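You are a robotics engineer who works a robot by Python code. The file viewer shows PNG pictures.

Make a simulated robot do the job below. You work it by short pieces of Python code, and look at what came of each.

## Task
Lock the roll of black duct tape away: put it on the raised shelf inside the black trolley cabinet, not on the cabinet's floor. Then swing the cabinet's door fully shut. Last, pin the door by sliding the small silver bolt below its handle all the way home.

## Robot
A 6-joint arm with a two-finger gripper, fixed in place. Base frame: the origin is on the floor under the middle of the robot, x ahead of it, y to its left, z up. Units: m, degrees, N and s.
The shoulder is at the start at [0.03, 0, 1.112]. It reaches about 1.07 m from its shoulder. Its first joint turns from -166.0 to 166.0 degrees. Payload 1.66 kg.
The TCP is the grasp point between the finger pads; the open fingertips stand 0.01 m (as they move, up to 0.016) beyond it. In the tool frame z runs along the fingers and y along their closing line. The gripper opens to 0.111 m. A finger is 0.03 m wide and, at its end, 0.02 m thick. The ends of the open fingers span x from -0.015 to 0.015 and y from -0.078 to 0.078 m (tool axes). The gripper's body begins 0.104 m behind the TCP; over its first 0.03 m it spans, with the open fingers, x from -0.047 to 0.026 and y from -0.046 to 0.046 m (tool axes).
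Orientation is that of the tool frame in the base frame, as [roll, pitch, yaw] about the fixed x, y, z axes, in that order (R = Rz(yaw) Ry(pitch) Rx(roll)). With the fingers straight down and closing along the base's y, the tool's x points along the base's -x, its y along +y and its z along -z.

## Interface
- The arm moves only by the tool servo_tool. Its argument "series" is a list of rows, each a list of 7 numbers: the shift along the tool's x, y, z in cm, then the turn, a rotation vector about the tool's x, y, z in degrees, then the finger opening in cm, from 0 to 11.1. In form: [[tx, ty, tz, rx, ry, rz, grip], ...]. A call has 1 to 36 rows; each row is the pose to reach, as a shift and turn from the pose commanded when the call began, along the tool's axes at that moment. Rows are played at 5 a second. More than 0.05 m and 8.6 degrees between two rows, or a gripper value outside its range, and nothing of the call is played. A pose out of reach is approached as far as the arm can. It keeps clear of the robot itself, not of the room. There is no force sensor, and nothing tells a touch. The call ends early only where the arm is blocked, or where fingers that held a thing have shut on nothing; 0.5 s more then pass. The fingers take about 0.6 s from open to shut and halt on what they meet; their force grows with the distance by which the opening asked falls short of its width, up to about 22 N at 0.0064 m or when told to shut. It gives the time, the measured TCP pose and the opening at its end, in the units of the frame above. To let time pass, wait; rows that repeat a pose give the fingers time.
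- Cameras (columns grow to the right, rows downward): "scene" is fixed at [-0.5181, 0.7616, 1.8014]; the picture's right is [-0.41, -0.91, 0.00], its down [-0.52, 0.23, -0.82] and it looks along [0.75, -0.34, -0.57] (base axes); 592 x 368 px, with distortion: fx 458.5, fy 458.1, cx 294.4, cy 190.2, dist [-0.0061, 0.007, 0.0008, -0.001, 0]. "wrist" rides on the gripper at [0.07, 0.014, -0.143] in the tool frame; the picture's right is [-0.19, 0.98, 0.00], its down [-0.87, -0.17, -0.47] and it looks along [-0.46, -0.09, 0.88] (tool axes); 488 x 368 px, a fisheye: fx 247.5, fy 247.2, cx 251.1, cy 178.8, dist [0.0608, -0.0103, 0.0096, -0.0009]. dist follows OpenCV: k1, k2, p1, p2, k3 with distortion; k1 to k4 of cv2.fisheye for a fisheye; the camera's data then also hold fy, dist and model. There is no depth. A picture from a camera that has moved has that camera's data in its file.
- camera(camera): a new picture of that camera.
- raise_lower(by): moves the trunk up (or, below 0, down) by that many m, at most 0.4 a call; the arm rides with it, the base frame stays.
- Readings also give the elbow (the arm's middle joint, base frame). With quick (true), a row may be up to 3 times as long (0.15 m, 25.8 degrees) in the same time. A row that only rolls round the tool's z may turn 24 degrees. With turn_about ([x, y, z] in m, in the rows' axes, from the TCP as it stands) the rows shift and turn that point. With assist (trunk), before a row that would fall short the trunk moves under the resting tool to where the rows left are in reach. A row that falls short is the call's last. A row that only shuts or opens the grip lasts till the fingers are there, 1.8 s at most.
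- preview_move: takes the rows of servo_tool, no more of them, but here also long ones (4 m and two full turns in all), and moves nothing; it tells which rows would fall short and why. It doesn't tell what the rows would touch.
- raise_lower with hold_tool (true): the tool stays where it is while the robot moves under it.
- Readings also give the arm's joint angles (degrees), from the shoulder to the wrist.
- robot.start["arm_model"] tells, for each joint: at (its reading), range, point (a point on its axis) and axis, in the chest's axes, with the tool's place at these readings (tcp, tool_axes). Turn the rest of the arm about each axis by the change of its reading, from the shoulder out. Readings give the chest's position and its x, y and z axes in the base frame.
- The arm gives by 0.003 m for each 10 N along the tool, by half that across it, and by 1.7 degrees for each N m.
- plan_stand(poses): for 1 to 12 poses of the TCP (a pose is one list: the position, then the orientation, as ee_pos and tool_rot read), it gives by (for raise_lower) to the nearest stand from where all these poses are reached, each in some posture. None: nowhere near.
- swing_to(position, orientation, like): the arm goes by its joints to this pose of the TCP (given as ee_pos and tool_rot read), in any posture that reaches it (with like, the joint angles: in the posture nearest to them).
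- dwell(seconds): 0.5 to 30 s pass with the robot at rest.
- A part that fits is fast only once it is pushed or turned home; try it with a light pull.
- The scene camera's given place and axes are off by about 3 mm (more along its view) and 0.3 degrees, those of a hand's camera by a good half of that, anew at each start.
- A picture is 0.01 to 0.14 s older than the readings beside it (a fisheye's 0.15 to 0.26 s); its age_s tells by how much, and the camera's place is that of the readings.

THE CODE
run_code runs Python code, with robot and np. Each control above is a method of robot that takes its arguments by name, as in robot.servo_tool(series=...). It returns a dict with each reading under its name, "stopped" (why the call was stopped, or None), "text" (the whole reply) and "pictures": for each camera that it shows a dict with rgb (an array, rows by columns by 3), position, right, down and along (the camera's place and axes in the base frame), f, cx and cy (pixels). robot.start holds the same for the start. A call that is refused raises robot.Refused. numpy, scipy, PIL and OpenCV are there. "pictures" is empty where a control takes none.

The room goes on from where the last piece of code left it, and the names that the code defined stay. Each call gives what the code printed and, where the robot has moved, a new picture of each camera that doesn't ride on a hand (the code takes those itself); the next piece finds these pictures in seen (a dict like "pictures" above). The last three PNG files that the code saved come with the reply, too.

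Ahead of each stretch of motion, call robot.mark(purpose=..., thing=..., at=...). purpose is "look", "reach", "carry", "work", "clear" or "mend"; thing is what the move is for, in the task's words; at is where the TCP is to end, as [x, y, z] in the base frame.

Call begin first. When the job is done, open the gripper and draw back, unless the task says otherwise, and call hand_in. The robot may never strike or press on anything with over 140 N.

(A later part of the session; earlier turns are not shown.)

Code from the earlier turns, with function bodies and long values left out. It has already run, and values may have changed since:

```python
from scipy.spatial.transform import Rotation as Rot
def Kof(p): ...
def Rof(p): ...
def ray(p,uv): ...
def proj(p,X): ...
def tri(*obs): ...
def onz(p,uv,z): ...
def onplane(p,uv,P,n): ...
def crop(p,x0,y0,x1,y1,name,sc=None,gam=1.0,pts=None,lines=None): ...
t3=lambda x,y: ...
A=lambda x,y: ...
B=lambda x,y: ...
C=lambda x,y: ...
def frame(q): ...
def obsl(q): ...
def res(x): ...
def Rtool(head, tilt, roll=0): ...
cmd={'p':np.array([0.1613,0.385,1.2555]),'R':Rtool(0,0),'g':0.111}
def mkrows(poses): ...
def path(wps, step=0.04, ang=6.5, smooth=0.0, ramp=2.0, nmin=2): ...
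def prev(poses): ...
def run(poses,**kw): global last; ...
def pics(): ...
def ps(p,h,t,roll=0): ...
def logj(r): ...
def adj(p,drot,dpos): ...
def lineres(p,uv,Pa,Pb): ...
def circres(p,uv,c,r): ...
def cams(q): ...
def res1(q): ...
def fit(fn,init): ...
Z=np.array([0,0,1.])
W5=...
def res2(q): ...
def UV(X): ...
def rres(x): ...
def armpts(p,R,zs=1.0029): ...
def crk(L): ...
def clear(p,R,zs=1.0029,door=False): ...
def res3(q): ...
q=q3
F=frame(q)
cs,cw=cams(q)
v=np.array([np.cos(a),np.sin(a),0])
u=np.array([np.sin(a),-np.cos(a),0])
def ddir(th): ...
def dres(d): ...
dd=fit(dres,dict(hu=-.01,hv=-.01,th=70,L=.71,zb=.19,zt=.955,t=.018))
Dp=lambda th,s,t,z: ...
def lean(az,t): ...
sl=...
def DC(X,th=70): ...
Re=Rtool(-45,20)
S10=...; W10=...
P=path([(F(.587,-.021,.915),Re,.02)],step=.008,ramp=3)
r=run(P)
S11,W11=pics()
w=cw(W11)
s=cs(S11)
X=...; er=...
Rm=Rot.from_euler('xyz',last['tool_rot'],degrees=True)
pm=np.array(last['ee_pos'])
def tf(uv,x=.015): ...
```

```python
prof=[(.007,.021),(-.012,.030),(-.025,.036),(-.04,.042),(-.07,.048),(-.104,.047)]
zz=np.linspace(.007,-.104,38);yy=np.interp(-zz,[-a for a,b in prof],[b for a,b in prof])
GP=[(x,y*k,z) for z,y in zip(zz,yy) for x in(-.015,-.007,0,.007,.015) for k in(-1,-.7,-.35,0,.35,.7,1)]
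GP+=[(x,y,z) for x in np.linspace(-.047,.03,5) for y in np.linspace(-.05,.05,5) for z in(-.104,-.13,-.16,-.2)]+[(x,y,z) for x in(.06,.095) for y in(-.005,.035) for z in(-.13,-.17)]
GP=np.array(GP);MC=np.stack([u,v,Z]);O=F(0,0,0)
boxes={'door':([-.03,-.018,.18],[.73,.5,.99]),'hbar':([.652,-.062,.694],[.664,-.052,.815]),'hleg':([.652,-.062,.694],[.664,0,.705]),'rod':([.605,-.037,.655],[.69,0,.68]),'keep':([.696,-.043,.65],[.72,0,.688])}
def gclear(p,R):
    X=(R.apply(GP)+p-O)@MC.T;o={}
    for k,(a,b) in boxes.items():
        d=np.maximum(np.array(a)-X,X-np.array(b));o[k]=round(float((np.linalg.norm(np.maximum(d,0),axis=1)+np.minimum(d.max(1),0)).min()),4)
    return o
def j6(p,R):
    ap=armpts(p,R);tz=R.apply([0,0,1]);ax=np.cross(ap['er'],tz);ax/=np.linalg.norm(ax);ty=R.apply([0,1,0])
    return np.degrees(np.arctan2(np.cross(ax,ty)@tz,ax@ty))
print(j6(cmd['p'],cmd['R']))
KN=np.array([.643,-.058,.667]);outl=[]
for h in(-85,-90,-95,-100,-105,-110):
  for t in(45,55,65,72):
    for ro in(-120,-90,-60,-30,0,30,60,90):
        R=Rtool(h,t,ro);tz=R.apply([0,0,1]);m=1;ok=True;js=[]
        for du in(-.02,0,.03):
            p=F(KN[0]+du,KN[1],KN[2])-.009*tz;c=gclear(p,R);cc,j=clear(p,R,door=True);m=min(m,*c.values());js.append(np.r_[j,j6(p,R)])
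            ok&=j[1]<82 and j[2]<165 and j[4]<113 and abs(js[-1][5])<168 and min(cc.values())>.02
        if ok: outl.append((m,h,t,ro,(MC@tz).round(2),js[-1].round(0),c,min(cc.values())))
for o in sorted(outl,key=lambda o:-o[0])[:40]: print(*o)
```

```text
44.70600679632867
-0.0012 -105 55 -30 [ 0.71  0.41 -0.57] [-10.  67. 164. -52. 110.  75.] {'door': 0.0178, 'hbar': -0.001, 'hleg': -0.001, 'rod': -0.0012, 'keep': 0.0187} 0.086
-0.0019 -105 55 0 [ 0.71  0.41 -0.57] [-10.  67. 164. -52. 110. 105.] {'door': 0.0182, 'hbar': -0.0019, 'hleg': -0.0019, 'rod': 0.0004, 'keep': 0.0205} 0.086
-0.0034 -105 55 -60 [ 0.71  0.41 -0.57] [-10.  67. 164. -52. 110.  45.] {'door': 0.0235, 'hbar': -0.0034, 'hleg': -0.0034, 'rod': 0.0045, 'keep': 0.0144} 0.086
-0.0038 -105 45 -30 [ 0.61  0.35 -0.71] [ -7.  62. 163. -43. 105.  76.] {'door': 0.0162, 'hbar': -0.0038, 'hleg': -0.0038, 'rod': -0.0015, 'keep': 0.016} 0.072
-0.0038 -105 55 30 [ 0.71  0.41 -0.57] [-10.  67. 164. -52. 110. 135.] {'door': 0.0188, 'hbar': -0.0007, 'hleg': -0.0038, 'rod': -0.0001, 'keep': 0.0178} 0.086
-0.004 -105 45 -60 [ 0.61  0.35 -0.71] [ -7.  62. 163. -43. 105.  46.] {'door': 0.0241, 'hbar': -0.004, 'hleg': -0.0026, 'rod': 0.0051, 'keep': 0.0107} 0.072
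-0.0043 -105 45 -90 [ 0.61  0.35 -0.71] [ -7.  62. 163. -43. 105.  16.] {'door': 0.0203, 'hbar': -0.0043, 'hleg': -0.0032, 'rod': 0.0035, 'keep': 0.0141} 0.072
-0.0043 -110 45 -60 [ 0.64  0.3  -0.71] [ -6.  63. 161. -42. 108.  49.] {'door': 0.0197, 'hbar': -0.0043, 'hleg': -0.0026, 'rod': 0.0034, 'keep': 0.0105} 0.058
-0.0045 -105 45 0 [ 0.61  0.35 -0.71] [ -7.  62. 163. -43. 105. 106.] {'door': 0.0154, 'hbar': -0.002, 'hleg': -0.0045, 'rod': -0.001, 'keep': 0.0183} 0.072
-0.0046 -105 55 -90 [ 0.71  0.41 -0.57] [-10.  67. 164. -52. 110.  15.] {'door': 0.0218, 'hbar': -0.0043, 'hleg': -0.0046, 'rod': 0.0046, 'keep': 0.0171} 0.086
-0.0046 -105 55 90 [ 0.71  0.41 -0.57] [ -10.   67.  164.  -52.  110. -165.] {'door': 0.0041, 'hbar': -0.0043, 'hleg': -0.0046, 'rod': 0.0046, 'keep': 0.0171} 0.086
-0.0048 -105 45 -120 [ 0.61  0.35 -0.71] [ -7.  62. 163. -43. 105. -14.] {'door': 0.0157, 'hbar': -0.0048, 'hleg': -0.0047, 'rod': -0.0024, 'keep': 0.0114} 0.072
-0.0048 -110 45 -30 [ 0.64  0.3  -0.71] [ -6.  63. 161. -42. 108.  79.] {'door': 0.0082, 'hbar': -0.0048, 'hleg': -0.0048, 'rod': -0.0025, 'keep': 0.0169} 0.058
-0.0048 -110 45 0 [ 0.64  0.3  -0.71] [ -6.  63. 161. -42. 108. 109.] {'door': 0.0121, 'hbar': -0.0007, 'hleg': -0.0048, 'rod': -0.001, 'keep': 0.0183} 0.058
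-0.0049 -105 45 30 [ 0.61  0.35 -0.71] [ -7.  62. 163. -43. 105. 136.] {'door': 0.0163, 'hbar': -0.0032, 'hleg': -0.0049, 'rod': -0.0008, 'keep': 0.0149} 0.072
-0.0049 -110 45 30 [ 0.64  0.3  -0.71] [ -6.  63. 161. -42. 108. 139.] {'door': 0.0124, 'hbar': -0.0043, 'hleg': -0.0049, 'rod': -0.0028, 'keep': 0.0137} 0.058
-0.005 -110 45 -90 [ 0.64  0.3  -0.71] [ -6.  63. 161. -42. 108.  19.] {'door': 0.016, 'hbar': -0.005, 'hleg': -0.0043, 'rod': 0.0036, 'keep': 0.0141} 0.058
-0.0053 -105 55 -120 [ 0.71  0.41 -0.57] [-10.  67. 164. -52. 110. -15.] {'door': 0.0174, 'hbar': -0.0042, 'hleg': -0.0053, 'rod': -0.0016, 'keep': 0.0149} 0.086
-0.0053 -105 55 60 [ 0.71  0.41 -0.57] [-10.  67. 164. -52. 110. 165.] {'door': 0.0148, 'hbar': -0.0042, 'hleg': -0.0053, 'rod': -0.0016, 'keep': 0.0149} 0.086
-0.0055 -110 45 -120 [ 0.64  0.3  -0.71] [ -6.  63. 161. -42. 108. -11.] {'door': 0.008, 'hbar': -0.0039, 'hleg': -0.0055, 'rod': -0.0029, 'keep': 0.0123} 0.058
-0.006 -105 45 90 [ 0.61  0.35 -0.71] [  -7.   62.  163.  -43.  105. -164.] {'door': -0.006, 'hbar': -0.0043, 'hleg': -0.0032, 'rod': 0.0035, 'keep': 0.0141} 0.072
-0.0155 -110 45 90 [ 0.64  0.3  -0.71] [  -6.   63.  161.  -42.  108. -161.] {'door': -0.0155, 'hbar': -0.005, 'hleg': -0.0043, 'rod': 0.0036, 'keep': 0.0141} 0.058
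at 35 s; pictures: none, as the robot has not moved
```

```python
outl=[]
for h in(-100,-102,-104,-106,-108):
  for t in(50,54,58,61,64,67):
    for ro in(-75,-60,-45,-30,-15,0):
      R=Rtool(h,t,ro);tz=R.apply([0,0,1])
      for cx_,cy_ in[(0,0),(-.004,0),(0,.005),(-.004,.005),(0,.009),(-.004,.009)]:
        m=1;ok=True;js=[]
        for du in(-.018,0,.028):
            p=F(KN[0]+du,KN[1],KN[2])-R.apply([cx_,cy_,.009]);cc,j=None,armpts(p,R)['j'];js.append(np.r_[j,j6(p,R)])
            ok&=j[1]<82 and j[2]<165.5 and j[4]<113.5
            if not ok: break
            c=gclear(p,R);m=min(m,*c.values())
        if ok: outl.append((m,h,t,ro,cx_,cy_,np.max(js,0).round(1),c))
for key in [(0,0),(-.004,0),(0,.005),(-.004,.005),(0,.009),(-.004,.009)]:
    for o in sorted([o for o in outl if o[4:6]==key],key=lambda o:-o[0])[:4]: print(*o)
```

```text
0.0011 -102 61 0 0 0 [-11.6  72.6 165.4 -58.3 112.7 103.4] {'door': 0.0194, 'hbar': 0.0013, 'hleg': 0.0013, 'rod': 0.0011, 'keep': 0.0236}
0.0005 -102 58 0 0 0 [-11.   70.7 165.2 -55.3 111.5 104.2] {'door': 0.019, 'hbar': 0.0005, 'hleg': 0.0005, 'rod': 0.0008, 'keep': 0.0229}
0.0005 -104 58 0 0 0 [-10.6  71.1 164.1 -54.9 112.8 105.2] {'door': 0.0188, 'hbar': 0.0005, 'hleg': 0.0005, 'rod': 0.0008, 'keep': 0.0229}
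-0.0001 -102 61 -45 0 0 [-11.6  72.6 165.4 -58.3 112.7  58.4] {'door': 0.0207, 'hbar': -0.0001, 'hleg': -0.0001, 'rod': 0.0017, 'keep': 0.019}
0.0023 -102 54 -30 -0.004 0 [-10.3  68.7 165.2 -51.3 109.9  75.3] {'door': 0.0213, 'hbar': 0.0025, 'hleg': 0.0025, 'rod': 0.0023, 'keep': 0.0218}
0.002 -104 58 -45 -0.004 0 [-10.9  71.3 164.5 -54.8 113.   60.4] {'door': 0.0233, 'hbar': 0.0024, 'hleg': 0.0024, 'rod': 0.0043, 'keep': 0.0202}
0.0018 -104 54 -30 -0.004 0 [-10.   69.1 164.1 -50.9 111.2  76.4] {'door': 0.0208, 'hbar': 0.0021, 'hleg': 0.0021, 'rod': 0.0018, 'keep': 0.0221}
0.0018 -104 58 -30 -0.004 0 [-10.9  71.5 164.4 -54.8 113.   75.4] {'door': 0.0208, 'hbar': 0.0038, 'hleg': 0.0038, 'rod': 0.0018, 'keep': 0.0231}
0.0019 -104 58 -15 0 0.005 [-10.8  70.7 164.7 -54.9 112.9  90.3] {'door': 0.0214, 'hbar': 0.0019, 'hleg': 0.0019, 'rod': 0.0024, 'keep': 0.0225}
0.0004 -104 58 -30 0 0.005 [-10.7  70.6 164.7 -54.9 112.9  75.3] {'door': 0.0212, 'hbar': 0.0004, 'hleg': 0.0004, 'rod': 0.0022, 'keep': 0.021}
0.0001 -102 54 -15 0 0.005 [-10.1  68.  165.5 -51.3 109.8  90.2] {'door': 0.0213, 'hbar': 0.0001, 'hleg': 0.0001, 'rod': 0.0023, 'keep': 0.0215}
0.0001 -104 54 -15 0 0.005 [ -9.8  68.3 164.4 -50.9 111.1  91.3] {'door': 0.0211, 'hbar': 0.0001, 'hleg': 0.0001, 'rod': 0.0021, 'keep': 0.0215}
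0.0044 -104 58 -15 -0.004 0.005 [-11.   71.2 165.  -54.8 113.1  90.5] {'door': 0.0234, 'hbar': 0.005, 'hleg': 0.005, 'rod': 0.0044, 'keep': 0.0246}
0.0043 -104 58 -30 -0.004 0.005 [-11.   70.9 165.  -54.8 113.1  75.4] {'door': 0.0238, 'hbar': 0.0043, 'hleg': 0.0043, 'rod': 0.0048, 'keep': 0.0231}
0.0032 -104 54 -15 -0.004 0.005 [-10.1  68.8 164.7 -50.9 111.3  91.5] {'door': 0.0232, 'hbar': 0.0032, 'hleg': 0.0032, 'rod': 0.0042, 'keep': 0.0239}
0.0032 -106 54 -15 -0.004 0.005 [ -9.8  69.1 163.6 -50.4 112.6  92.6] {'door': 0.0229, 'hbar': 0.0032, 'hleg': 0.0032, 'rod': 0.0039, 'keep': 0.0239}
0.0015 -104 58 -30 0 0.009 [-10.8  70.1 165.1 -54.9 112.9  75.3] {'door': 0.0236, 'hbar': 0.0015, 'hleg': 0.0015, 'rod': 0.0046, 'keep': 0.0208}
0.0005 -104 54 -30 0 0.009 [ -9.7  67.8 164.8 -50.9 111.1  76.3] {'door': 0.0234, 'hbar': 0.0005, 'hleg': 0.0005, 'rod': 0.0044, 'keep': 0.0195}
0.0005 -104 58 0 0 0.009 [-11.   70.7 165.4 -54.8 113.1 105.5] {'door': 0.0265, 'hbar': 0.0005, 'hleg': 0.0005, 'rod': 0.0075, 'keep': 0.023}
0.0003 -106 54 -30 0 0.009 [ -9.5  68.1 163.8 -50.5 112.4  77.4] {'door': 0.0231, 'hbar': 0.0003, 'hleg': 0.0003, 'rod': 0.0041, 'keep': 0.0199}
0.0051 -104 58 -30 -0.004 0.009 [-11.   70.5 165.5 -54.8 113.1  75.5] {'door': 0.0263, 'hbar': 0.0051, 'hleg': 0.0051, 'rod': 0.0073, 'keep': 0.0232}
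0.0039 -104 58 0 -0.004 0.009 [-11.2  71.2 165.4 -54.8 113.3 105.6] {'door': 0.0276, 'hbar': 0.0039, 'hleg': 0.0039, 'rod': 0.0086, 'keep': 0.0251}
0.0036 -104 54 -30 -0.004 0.009 [-10.   68.1 165.2 -50.9 111.3  76.5] {'door': 0.0261, 'hbar': 0.0036, 'hleg': 0.0036, 'rod': 0.0071, 'keep': 0.0222}
0.0036 -106 54 -30 -0.004 0.009 [ -9.7  68.5 164.1 -50.4 112.6  77.6] {'door': 0.0259, 'hbar': 0.0036, 'hleg': 0.0036, 'rod': 0.0069, 'keep': 0.0226}
at 35 s; pictures: none, as the robot has not moved
```

```python
Rb=Rtool(-104,57,-25);off=np.array([-.004,.004,.012])
PRE=F(*KN)-Rb.apply([.004,-.008,.075]);print(UV(PRE))
P=path([(F(.58,-.075,.905),Re,.02),(F(.56,-.095,.80),sl(Re,Rb,.55),.0),(PRE,Rb,0)],step=.03,ang=6,smooth=.02)
for p,R,g in P: print(UV(p),clear(p,R,door=True),min(gclear(p,R).values()))
END=F(KN[0]+.03,KN[1],KN[2])-Rb.apply(off)
pr=prev(P+[(F(KN[0]-.012,KN[1],KN[2])-Rb.apply(off),Rb,0),(END,Rb,0)])
```

```text
[ 0.5845 -0.0824  0.7081]
[ 0.5861 -0.0281  0.9137] ({'rod': 0.246, 'fore': 0.172, 'wrist': 0.131}, array([  1.,  20., 127., -14.,  76.])) -0.0065
[ 0.5833 -0.0494  0.9097] ({'rod': 0.25, 'fore': 0.181, 'wrist': 0.139}, array([ -0.,  19., 128., -15.,  76.])) 0.0148
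[ 0.5788 -0.0748  0.8982] ({'rod': 0.251, 'fore': 0.19, 'wrist': 0.148}, array([ -4.,  18., 131., -17.,  78.])) 0.0397
[ 0.5748 -0.0802  0.8774] ({'rod': 0.236, 'fore': 0.183, 'wrist': 0.142}, array([ -7.,  23., 135., -22.,  81.])) 0.0437
[ 0.5709 -0.0841  0.857 ] ({'rod': 0.22, 'fore': 0.176, 'wrist': 0.136}, array([-10.,  27., 138., -27.,  85.])) 0.0462
[ 0.567  -0.088   0.8366] ({'rod': 0.205, 'fore': 0.171, 'wrist': 0.133}, array([-12.,  32., 142., -32.,  89.])) 0.0489
[ 0.5631 -0.0919  0.8162] ({'rod': 0.191, 'fore': 0.168, 'wrist': 0.133}, array([-14.,  38., 144., -35.,  94.])) 0.0516
[ 0.562  -0.0938  0.7954] ({'rod': 0.178, 'fore': 0.167, 'wrist': 0.134}, array([-16.,  43., 147., -39.,  99.])) 0.0525
[ 0.567  -0.0914  0.7736] ({'rod': 0.165, 'fore': 0.164, 'wrist': 0.132}, array([-16.,  49., 149., -43., 103.])) 0.0491
[ 0.5729 -0.0884  0.7518] ({'rod': 0.157, 'fore': 0.159, 'wrist': 0.128}, array([-17.,  55., 151., -46., 107.])) 0.0454
[ 0.5787 -0.0854  0.7299] ({'rod': 0.15, 'fore': 0.153, 'wrist': 0.121}, array([-17.,  61., 152., -50., 111.])) 0.0418
[ 0.583  -0.0832  0.7135] ({'rod': 0.144, 'fore': 0.147, 'wrist': 0.115}, array([-16.,  65., 153., -52., 114.])) 0.0392
[ 0.5845 -0.0824  0.7081] ({'rod': 0.142, 'fore': 0.145, 'wrist': 0.113}, array([-16.,  67., 153., -53., 115.])) 0.0383
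15 rows: every row is in reach
at 35 s; pictures: scene
```

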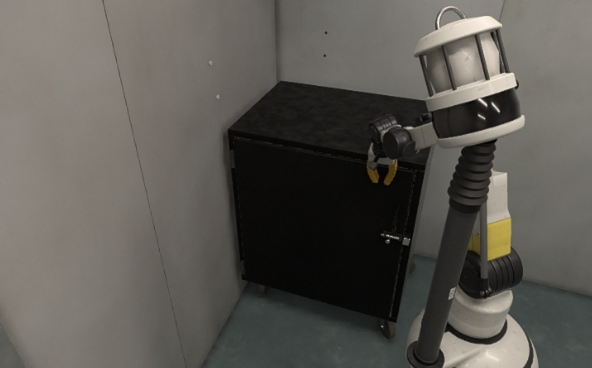

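```python
Rpre=Rtool(-100,56,-25)
P=path([(F(.58,-.075,.905),Re,.02),(F(.565,-.095,.80),sl(Re,Rpre,.55),.0),(PRE,Rpre,0)],step=.025,ang=6,smooth=.02,ramp=3)
pr=prev(P)
if 'every row' in pr['text']:
    robot.mark(purpose='reach',thing='small silver bolt',at=(F(*KN)-Rb.apply(off)).tolist())
    r=run(P);print(UV(r['ee_pos']));S12,W12=pics()
    crop(W12,0,0,488,368,'w.png',sc=3,gam=.6);crop(S12,335,170,435,270,'a.png',gam=.6)
```

```text
14 rows: every row is in reach
time: 38.5
ee_pos: [0.5553, -0.0321, 0.709]
tool_rot: [-147.8, 48.9, 120.1]
width: 0.0003
joint angles: [-17.1, 65.1, 0.0, 155.0, -53.2, 112.1, 80.9]
elbow: [0.3554, 0.0997, 1.1596]
joints allow a turn about the tool's z of: [90.0, -250.0]
trunk travel left (down, up): [0.0, 0.59]
chest position: [0.0001, -0.0013, 1.0028]
chest axes: [[1.0, 0.0, -0.0002], [0.0, 1.0, -0.0001], [0.0002, 0.0001, 1.0]]
stopped None err mm [-0.9295  1.7063  0.9472] deg [-0.2087 -0.0211  0.1773]
[ 0.5839 -0.0843  0.709 ]
w.png scale 3 origin 0 0
a.png scale 11 origin 335 170
at 39 s; pictures: scene, w.png, a.png
```

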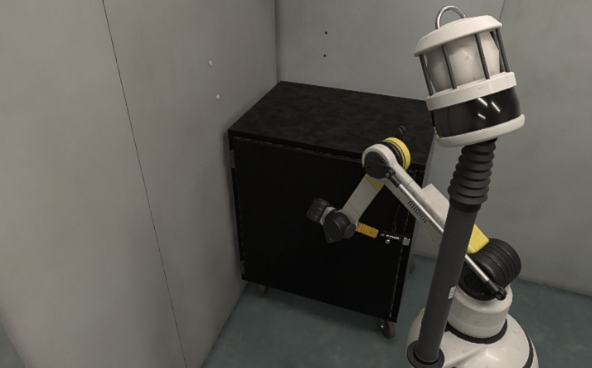

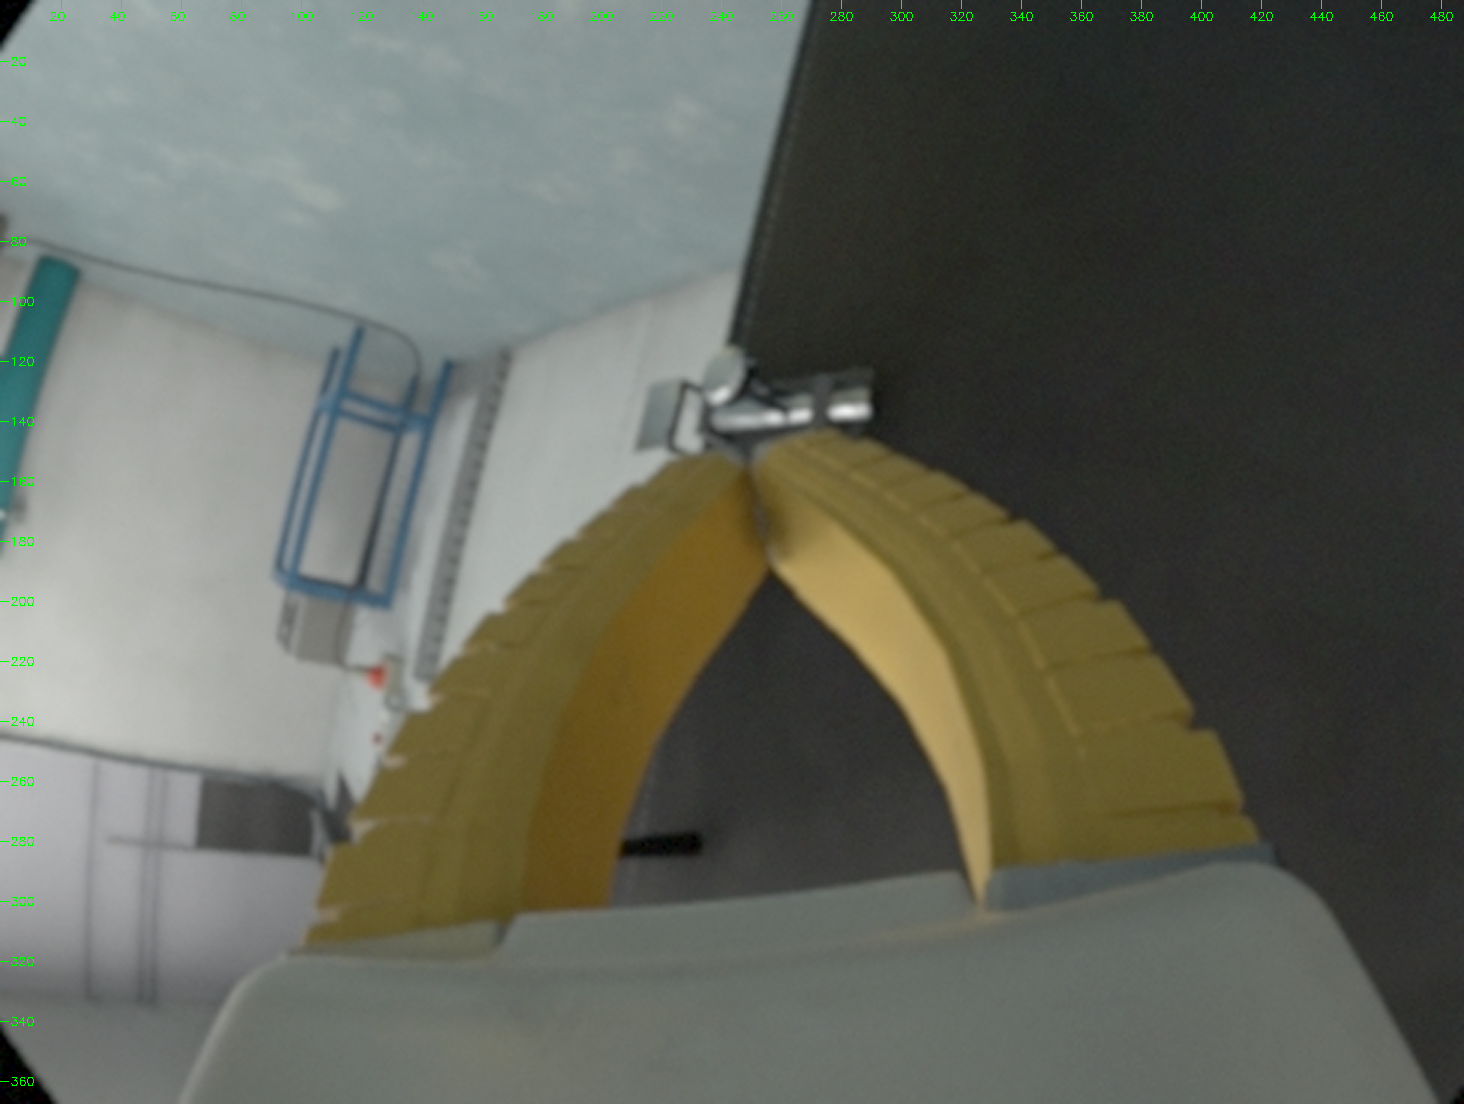

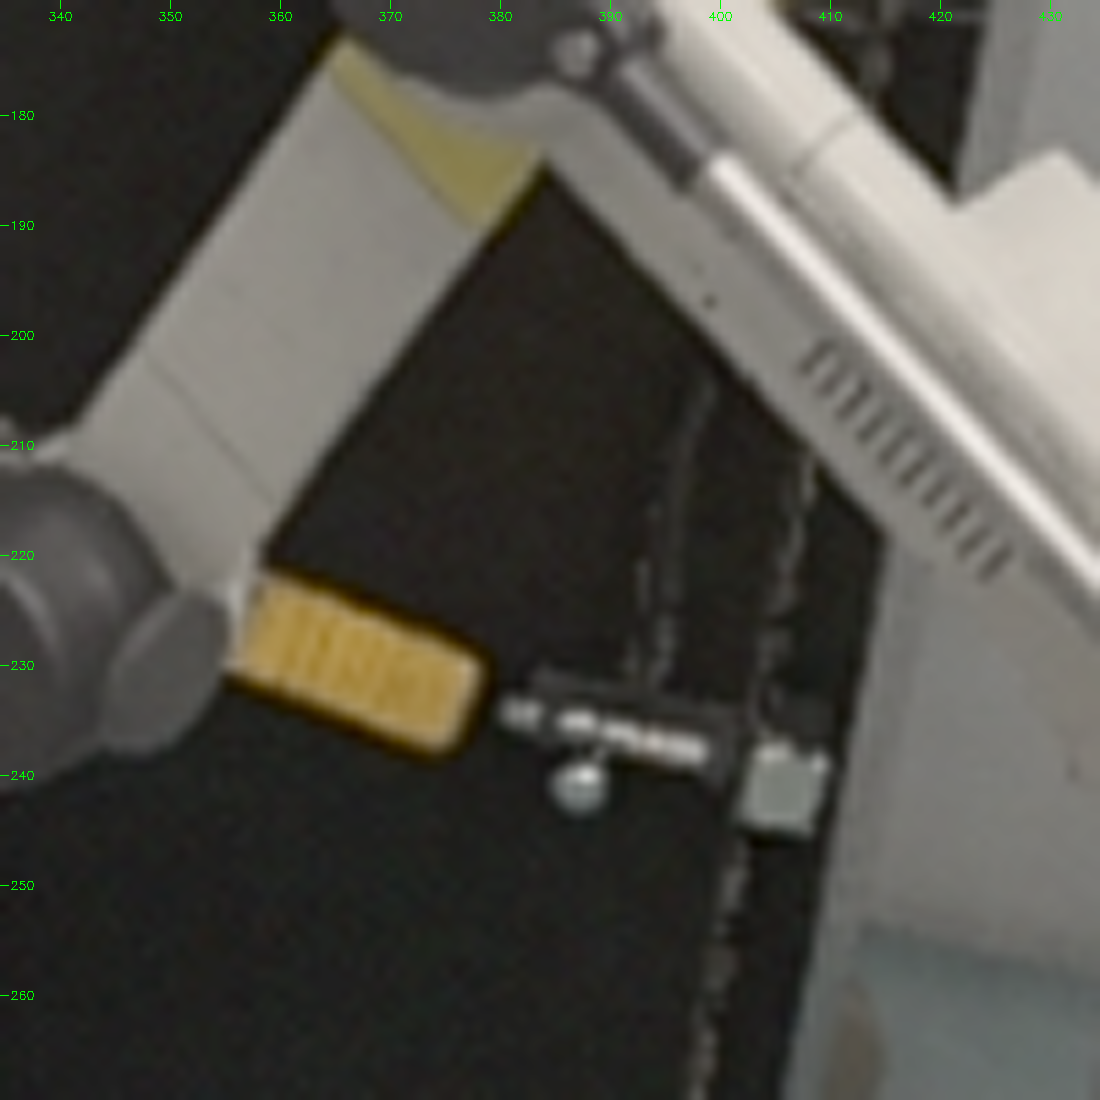

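```python
w=cw(W12);s=cs(S12)
crop(w,200,100,305,170,'a.png',gam=.6,pts=[F(*KN),F(.609,-.029,.667),F(.645,-.029,.667),F(.67,-.029,.667),F(.697,-.029,.667)])
X,er=tri((s,(387.2,241)),(w,(241.3,124.3)));print(UV(X),er)
X,er=tri((cw(W11),(199.3,42)),(w,(241.3,124.3)));print(UV(X),er)
X,er=tri((s,(387.2,241)),(cw(W11),(199.3,42)),(w,(241.3,124.3)));print(UV(X),er)
Rm=Rot.from_euler('xyz',last['tool_rot'],degrees=True);pm=np.array(last['ee_pos'])
crop(s,350,215,420,260,'b.png',gam=.6,pts=[pm+Rm.apply([x,y,z]) for x in(-.015,.015) for y,z in[(-.02,.007),(0,0),(.02,.007)]]+[X])
```

```text
a.png scale 13 origin 200 100
[ 0.641  -0.0569  0.6617] [0.0027, 0.0027]
[ 0.6453 -0.0559  0.6581] [0.0001, 0.0001]
[ 0.6425 -0.0566  0.6616] [0.0032, 0.0021, 0.0027]
b.png scale 20 origin 350 215
at 39 s; pictures: a.png, b.png
```

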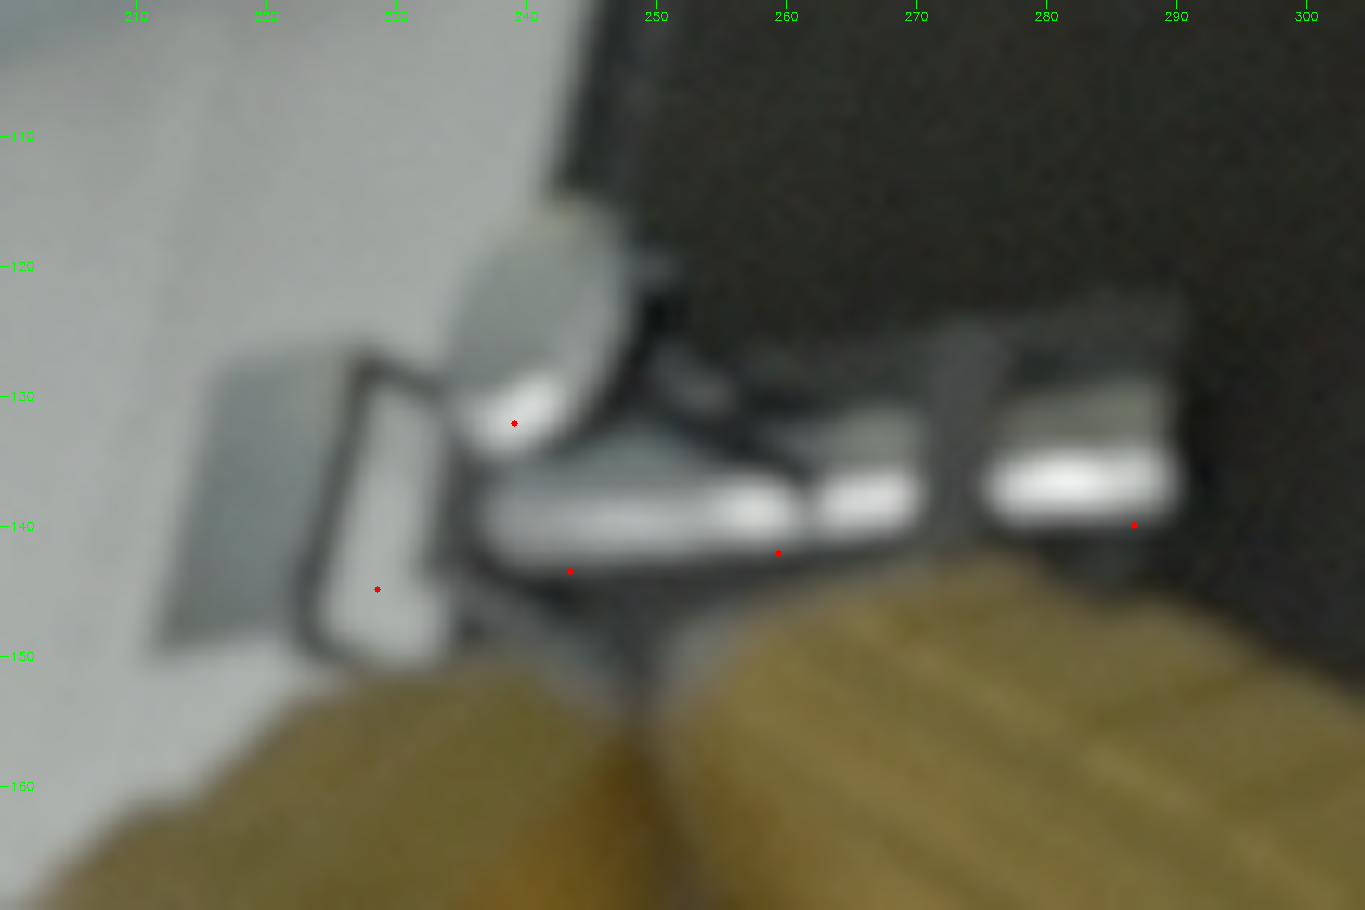

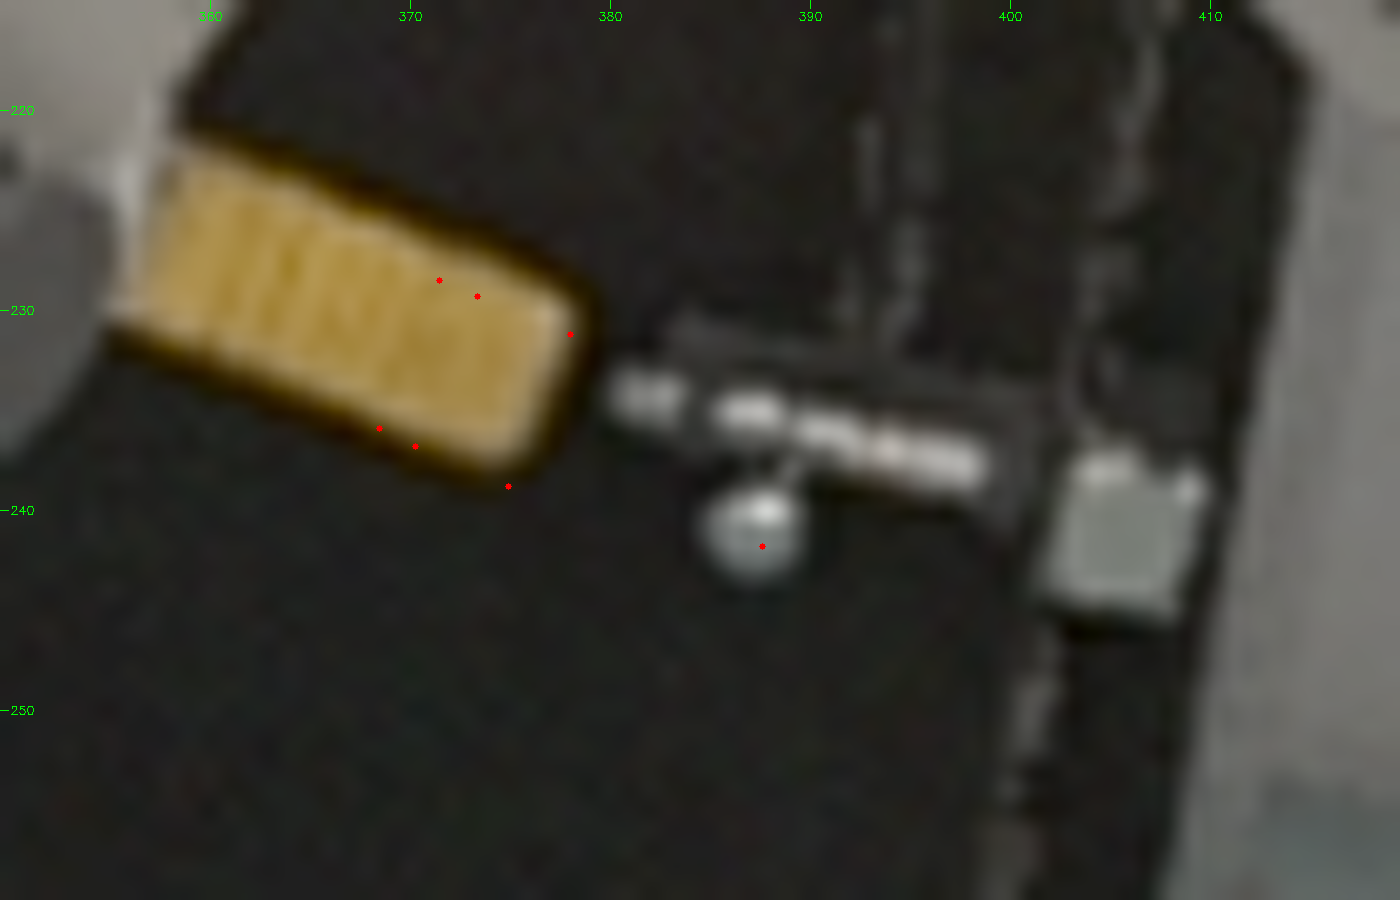

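```python
KN=np.array([.643,-.0565,.6605]);off=np.array([-.003,.004,.009])
for k in('hbar','hleg','rod','keep'): boxes[k]=tuple(np.array(b)-[0,0,.0065] for b in boxes[k])
BP=lambda du:F(KN[0]+du,KN[1],KN[2])-Rb.apply(off)
P1=path([(BP(-.012),Rb,0)],step=.015,ramp=2)
pr=prev(P1+[(BP(.025),Rb,0),(BP(.034),Rb,0)])
for p,R,g in P1: print(UV(p),armpts(p,R)['j'].round(1),gclear(p,R))
if 'every row' in pr['text']:
    r=run(P1);print(UV(r['ee_pos']),UV(cmd['p']))
    S13,W13=pics()
    if np.linalg.norm(np.array(r['ee_pos'])-cmd['p'])<.004:
        robot.mark(purpose='work',thing='small silver bolt',at=BP(.025).tolist())
        r=run(path([(BP(.025),Rb,0)],step=.006,ramp=2));print(UV(r['ee_pos']),UV(cmd['p']))
    S14,W14=pics()
    crop(W13,170,100,330,220,'w0.png',gam=.6);crop(W14,170,100,330,220,'w.png',gam=.6);crop(S14,350,215,420,260,'a.png',gam=.6)
```

```text
9 rows: every row is in reach
[ 0.5866 -0.0815  0.7059] [-16.7  65.5 155.1 -53.  112. ] {'door': 0.0379, 'hbar': 0.0473, 'hleg': 0.0522, 'rod': 0.0449, 'keep': 0.103}
[ 0.5929 -0.0789  0.6994] [-16.1  66.4 155.9 -53.1 112.1] {'door': 0.0352, 'hbar': 0.0406, 'hleg': 0.0435, 'rod': 0.0357, 'keep': 0.0944}
[ 0.6013 -0.0754  0.6906] [-15.3  67.5 156.9 -53.3 112.1] {'door': 0.0315, 'hbar': 0.0317, 'hleg': 0.0325, 'rod': 0.0237, 'keep': 0.0832}
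[ 0.6097 -0.0719  0.6819] [-14.5  68.7 157.9 -53.5 112.2] {'door': 0.0279, 'hbar': 0.0228, 'hleg': 0.0228, 'rod': 0.0125, 'keep': 0.0724}
[ 0.6181 -0.0684  0.6732] [-13.7  69.9 158.9 -53.7 112.2] {'door': 0.0243, 'hbar': 0.014, 'hleg': 0.014, 'rod': 0.0053, 'keep': 0.0622}
[ 0.6244 -0.0657  0.6667] [-13.   70.8 159.5 -53.9 112.2] {'door': 0.0216, 'hbar': 0.0096, 'hleg': 0.0096, 'rod': 0.0026, 'keep': 0.0551}
[ 0.6265 -0.0649  0.6645] [-12.8  71.1 159.8 -54.  112.2] {'door': 0.0207, 'hbar': 0.0097, 'hleg': 0.0097, 'rod': 0.0017, 'keep': 0.0529}
time: 40.3
ee_pos: [0.5385, -0.0749, 0.6655]
tool_rot: [-147.2, 49.4, 116.6]
width: 0.0003
joint angles: [-13.0, 70.8, 0.0, 159.8, -53.9, 112.1, 80.5]
elbow: [0.371, 0.0812, 1.1257]
joints allow a turn about the tool's z of: [90.0, -250.0]
trunk travel left (down, up): [0.0, 0.59]
chest position: [-0.0003, -0.0014, 1.0028]
chest axes: [[1.0, 0.0, 0.0002], [0.0, 1.0, 0.0], [-0.0002, 0.0, 1.0]]
stopped None err mm [-0.599   1.1319  0.9608] deg [ 0.139  -0.1159  0.2244]
[ 0.6262 -0.0661  0.6655] [ 0.6265 -0.0649  0.6645]
time: 42.3
ee_pos: [0.5155, -0.0982, 0.6654]
tool_rot: [-147.3, 49.4, 116.9]
width: 0.0003
joint angles: [-11.2, 69.1, 0.0, 164.3, -54.3, 110.3, 79.2]
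elbow: [0.3719, 0.0691, 1.1358]
joints allow a turn about the tool's z of: [90.0, -250.0]
trunk travel left (down, up): [0.0, 0.59]
chest position: [0.0003, -0.0009, 1.0028]
chest axes: [[1.0, 0.0, -0.0004], [0.0, 1.0, -0.0006], [0.0004, 0.0006, 1.0]]
stopped None err mm [2.4579 4.1004 0.8608] deg [ 0.1686 -0.1736  0.6004]
[ 0.6589 -0.066   0.6654] [ 0.6635 -0.0649  0.6645]
w0.png scale 8 origin 170 100
w.png scale 8 origin 170 100
a.png scale 20 origin 350 215
at 42 s; pictures: scene, w0.png, w.png, a.png
```

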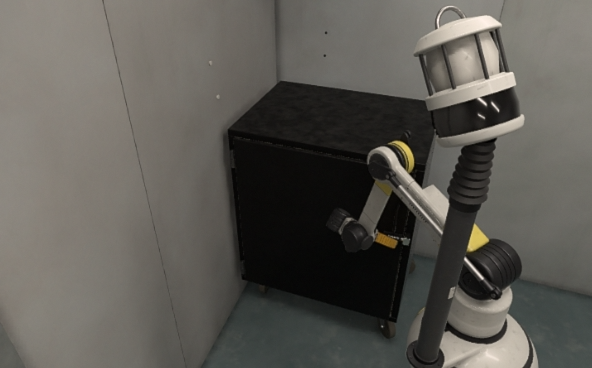

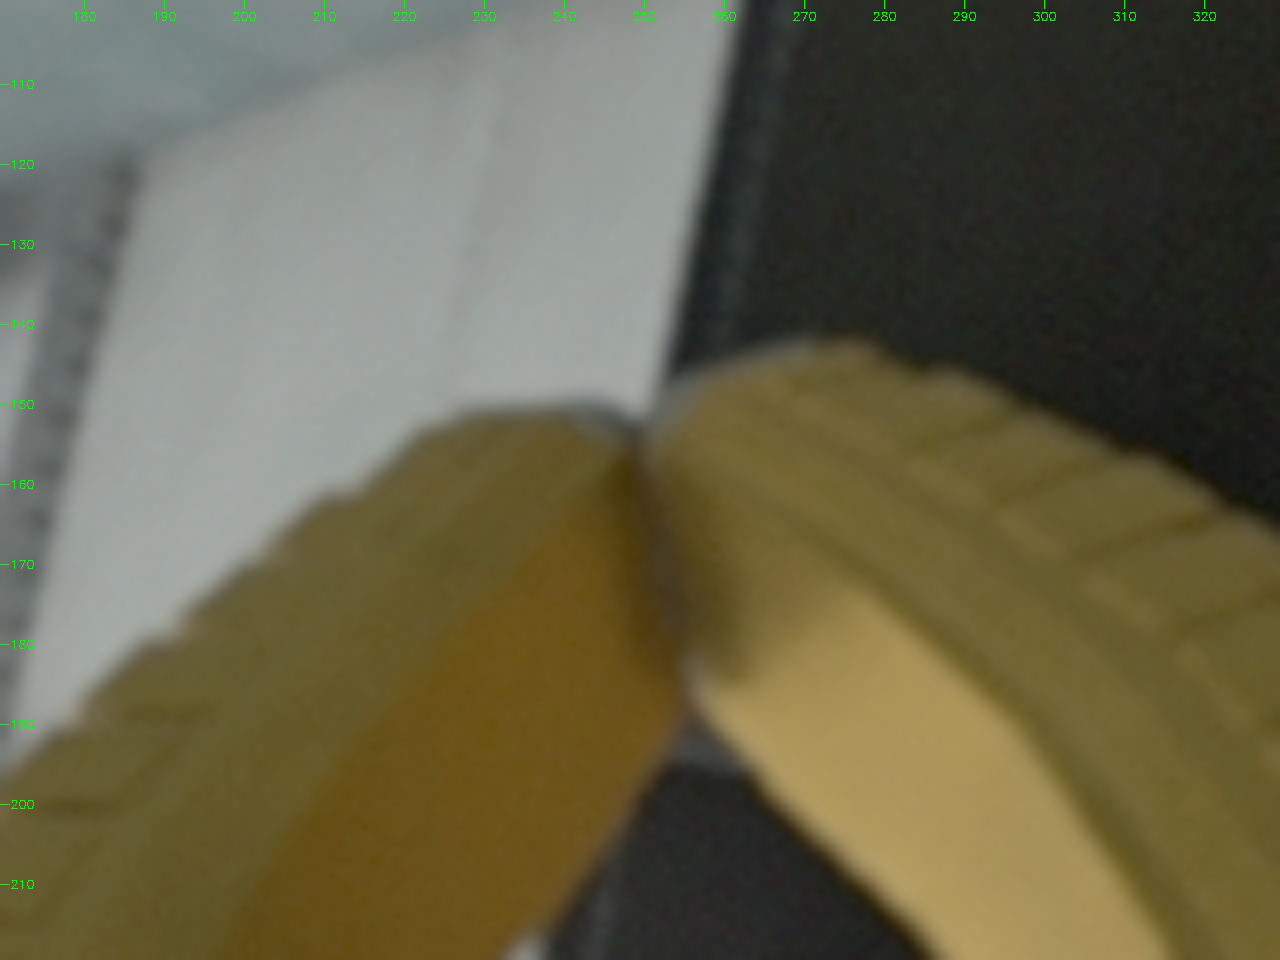

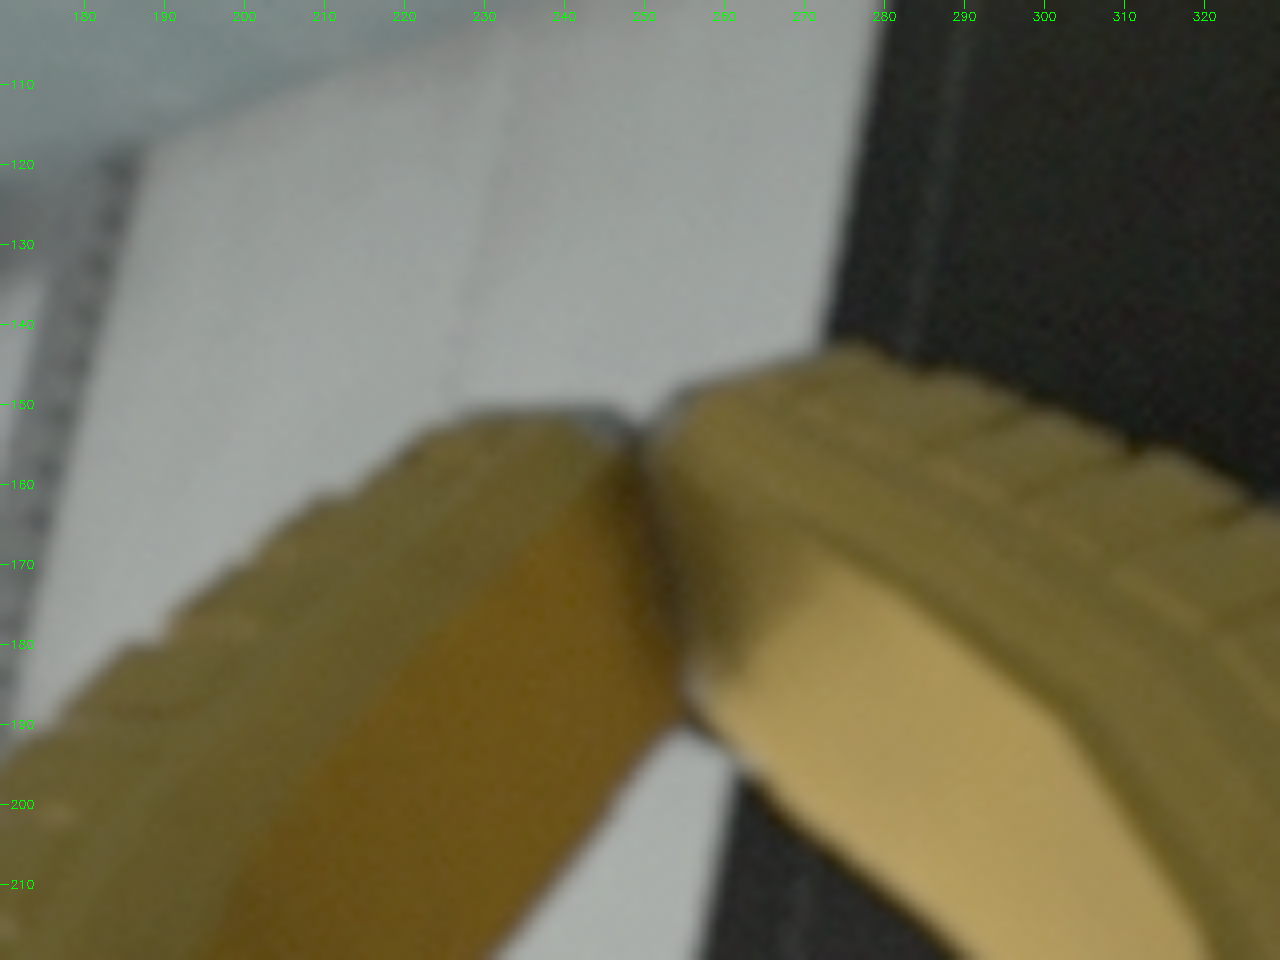

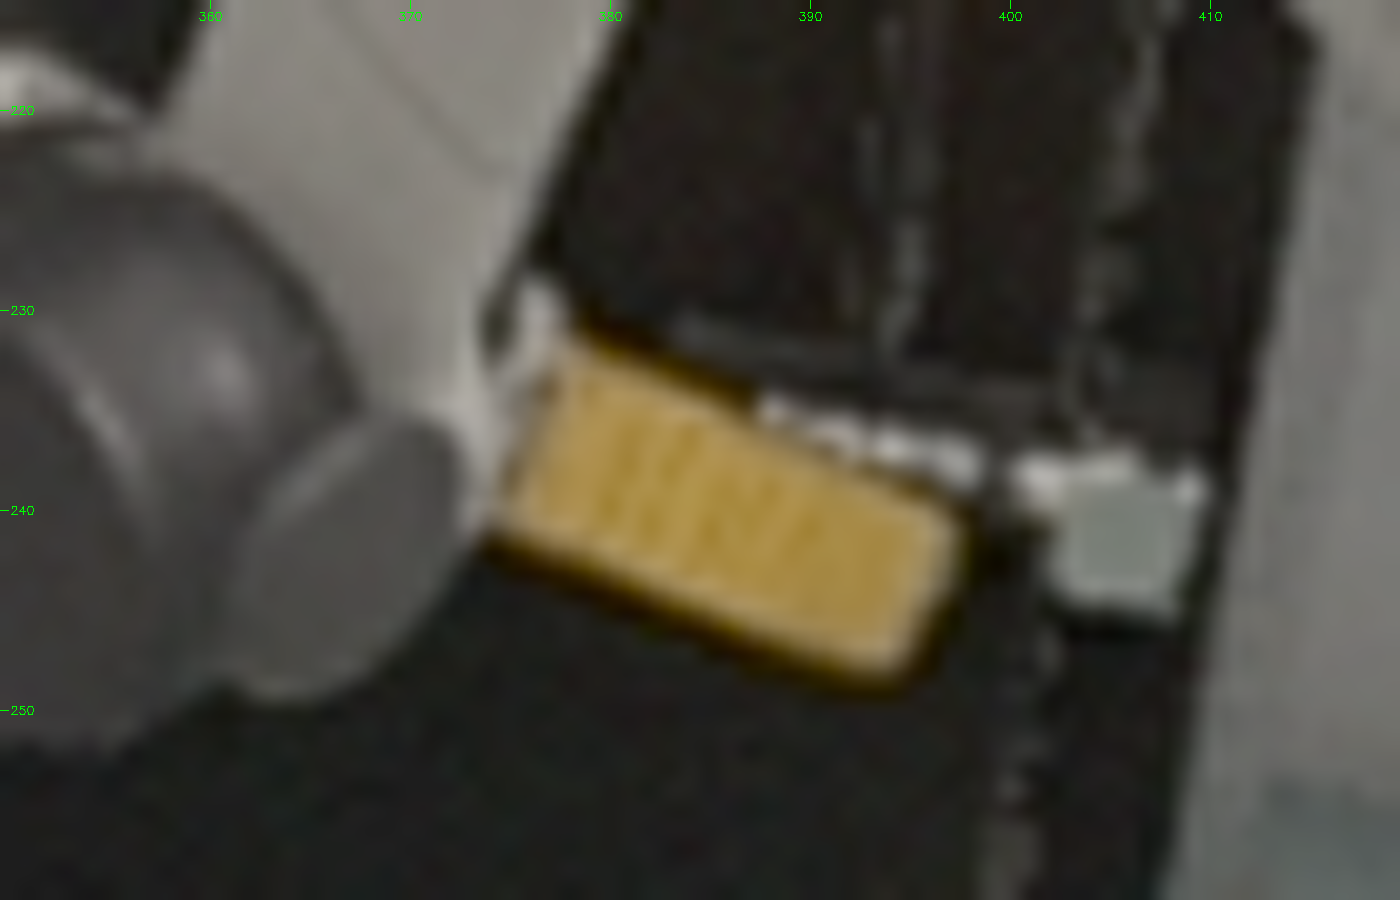

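```python
r=run([(BP(.028),Rb,0),(BP(.030),Rb,0)]);print(UV(r['ee_pos']),UV(cmd['p']))
S15,W15=pics();crop(S15,350,215,420,260,'a.png',gam=.6);crop(W15,0,0,488,368,'w.png',sc=3,gam=.6)
```

```text
time: 43.1
ee_pos: [0.5128, -0.1, 0.6687]
tool_rot: [-147.5, 49.6, 117.0]
width: 0.002
joint angles: [-11.1, 68.8, 0.0, 164.7, -54.4, 109.9, 79.1]
elbow: [0.3708, 0.0677, 1.1368]
joints allow a turn about the tool's z of: [90.0, -250.0]
trunk travel left (down, up): [0.0, 0.59]
chest position: [0.0005, 0.0012, 1.0019]
chest axes: [[1.0, 0.0, -0.0002], [0.0, 1.0, -0.0008], [0.0002, 0.0008, 1.0]]
stopped None err mm [3.2791 5.8502 4.1608] deg [ 0.0485 -0.3791  0.8529]
[ 0.6621 -0.0666  0.6687] [ 0.6685 -0.0649  0.6645]
a.png scale 20 origin 350 215
w.png scale 3 origin 0 0
at 43 s; pictures: scene, a.png, w.png
```

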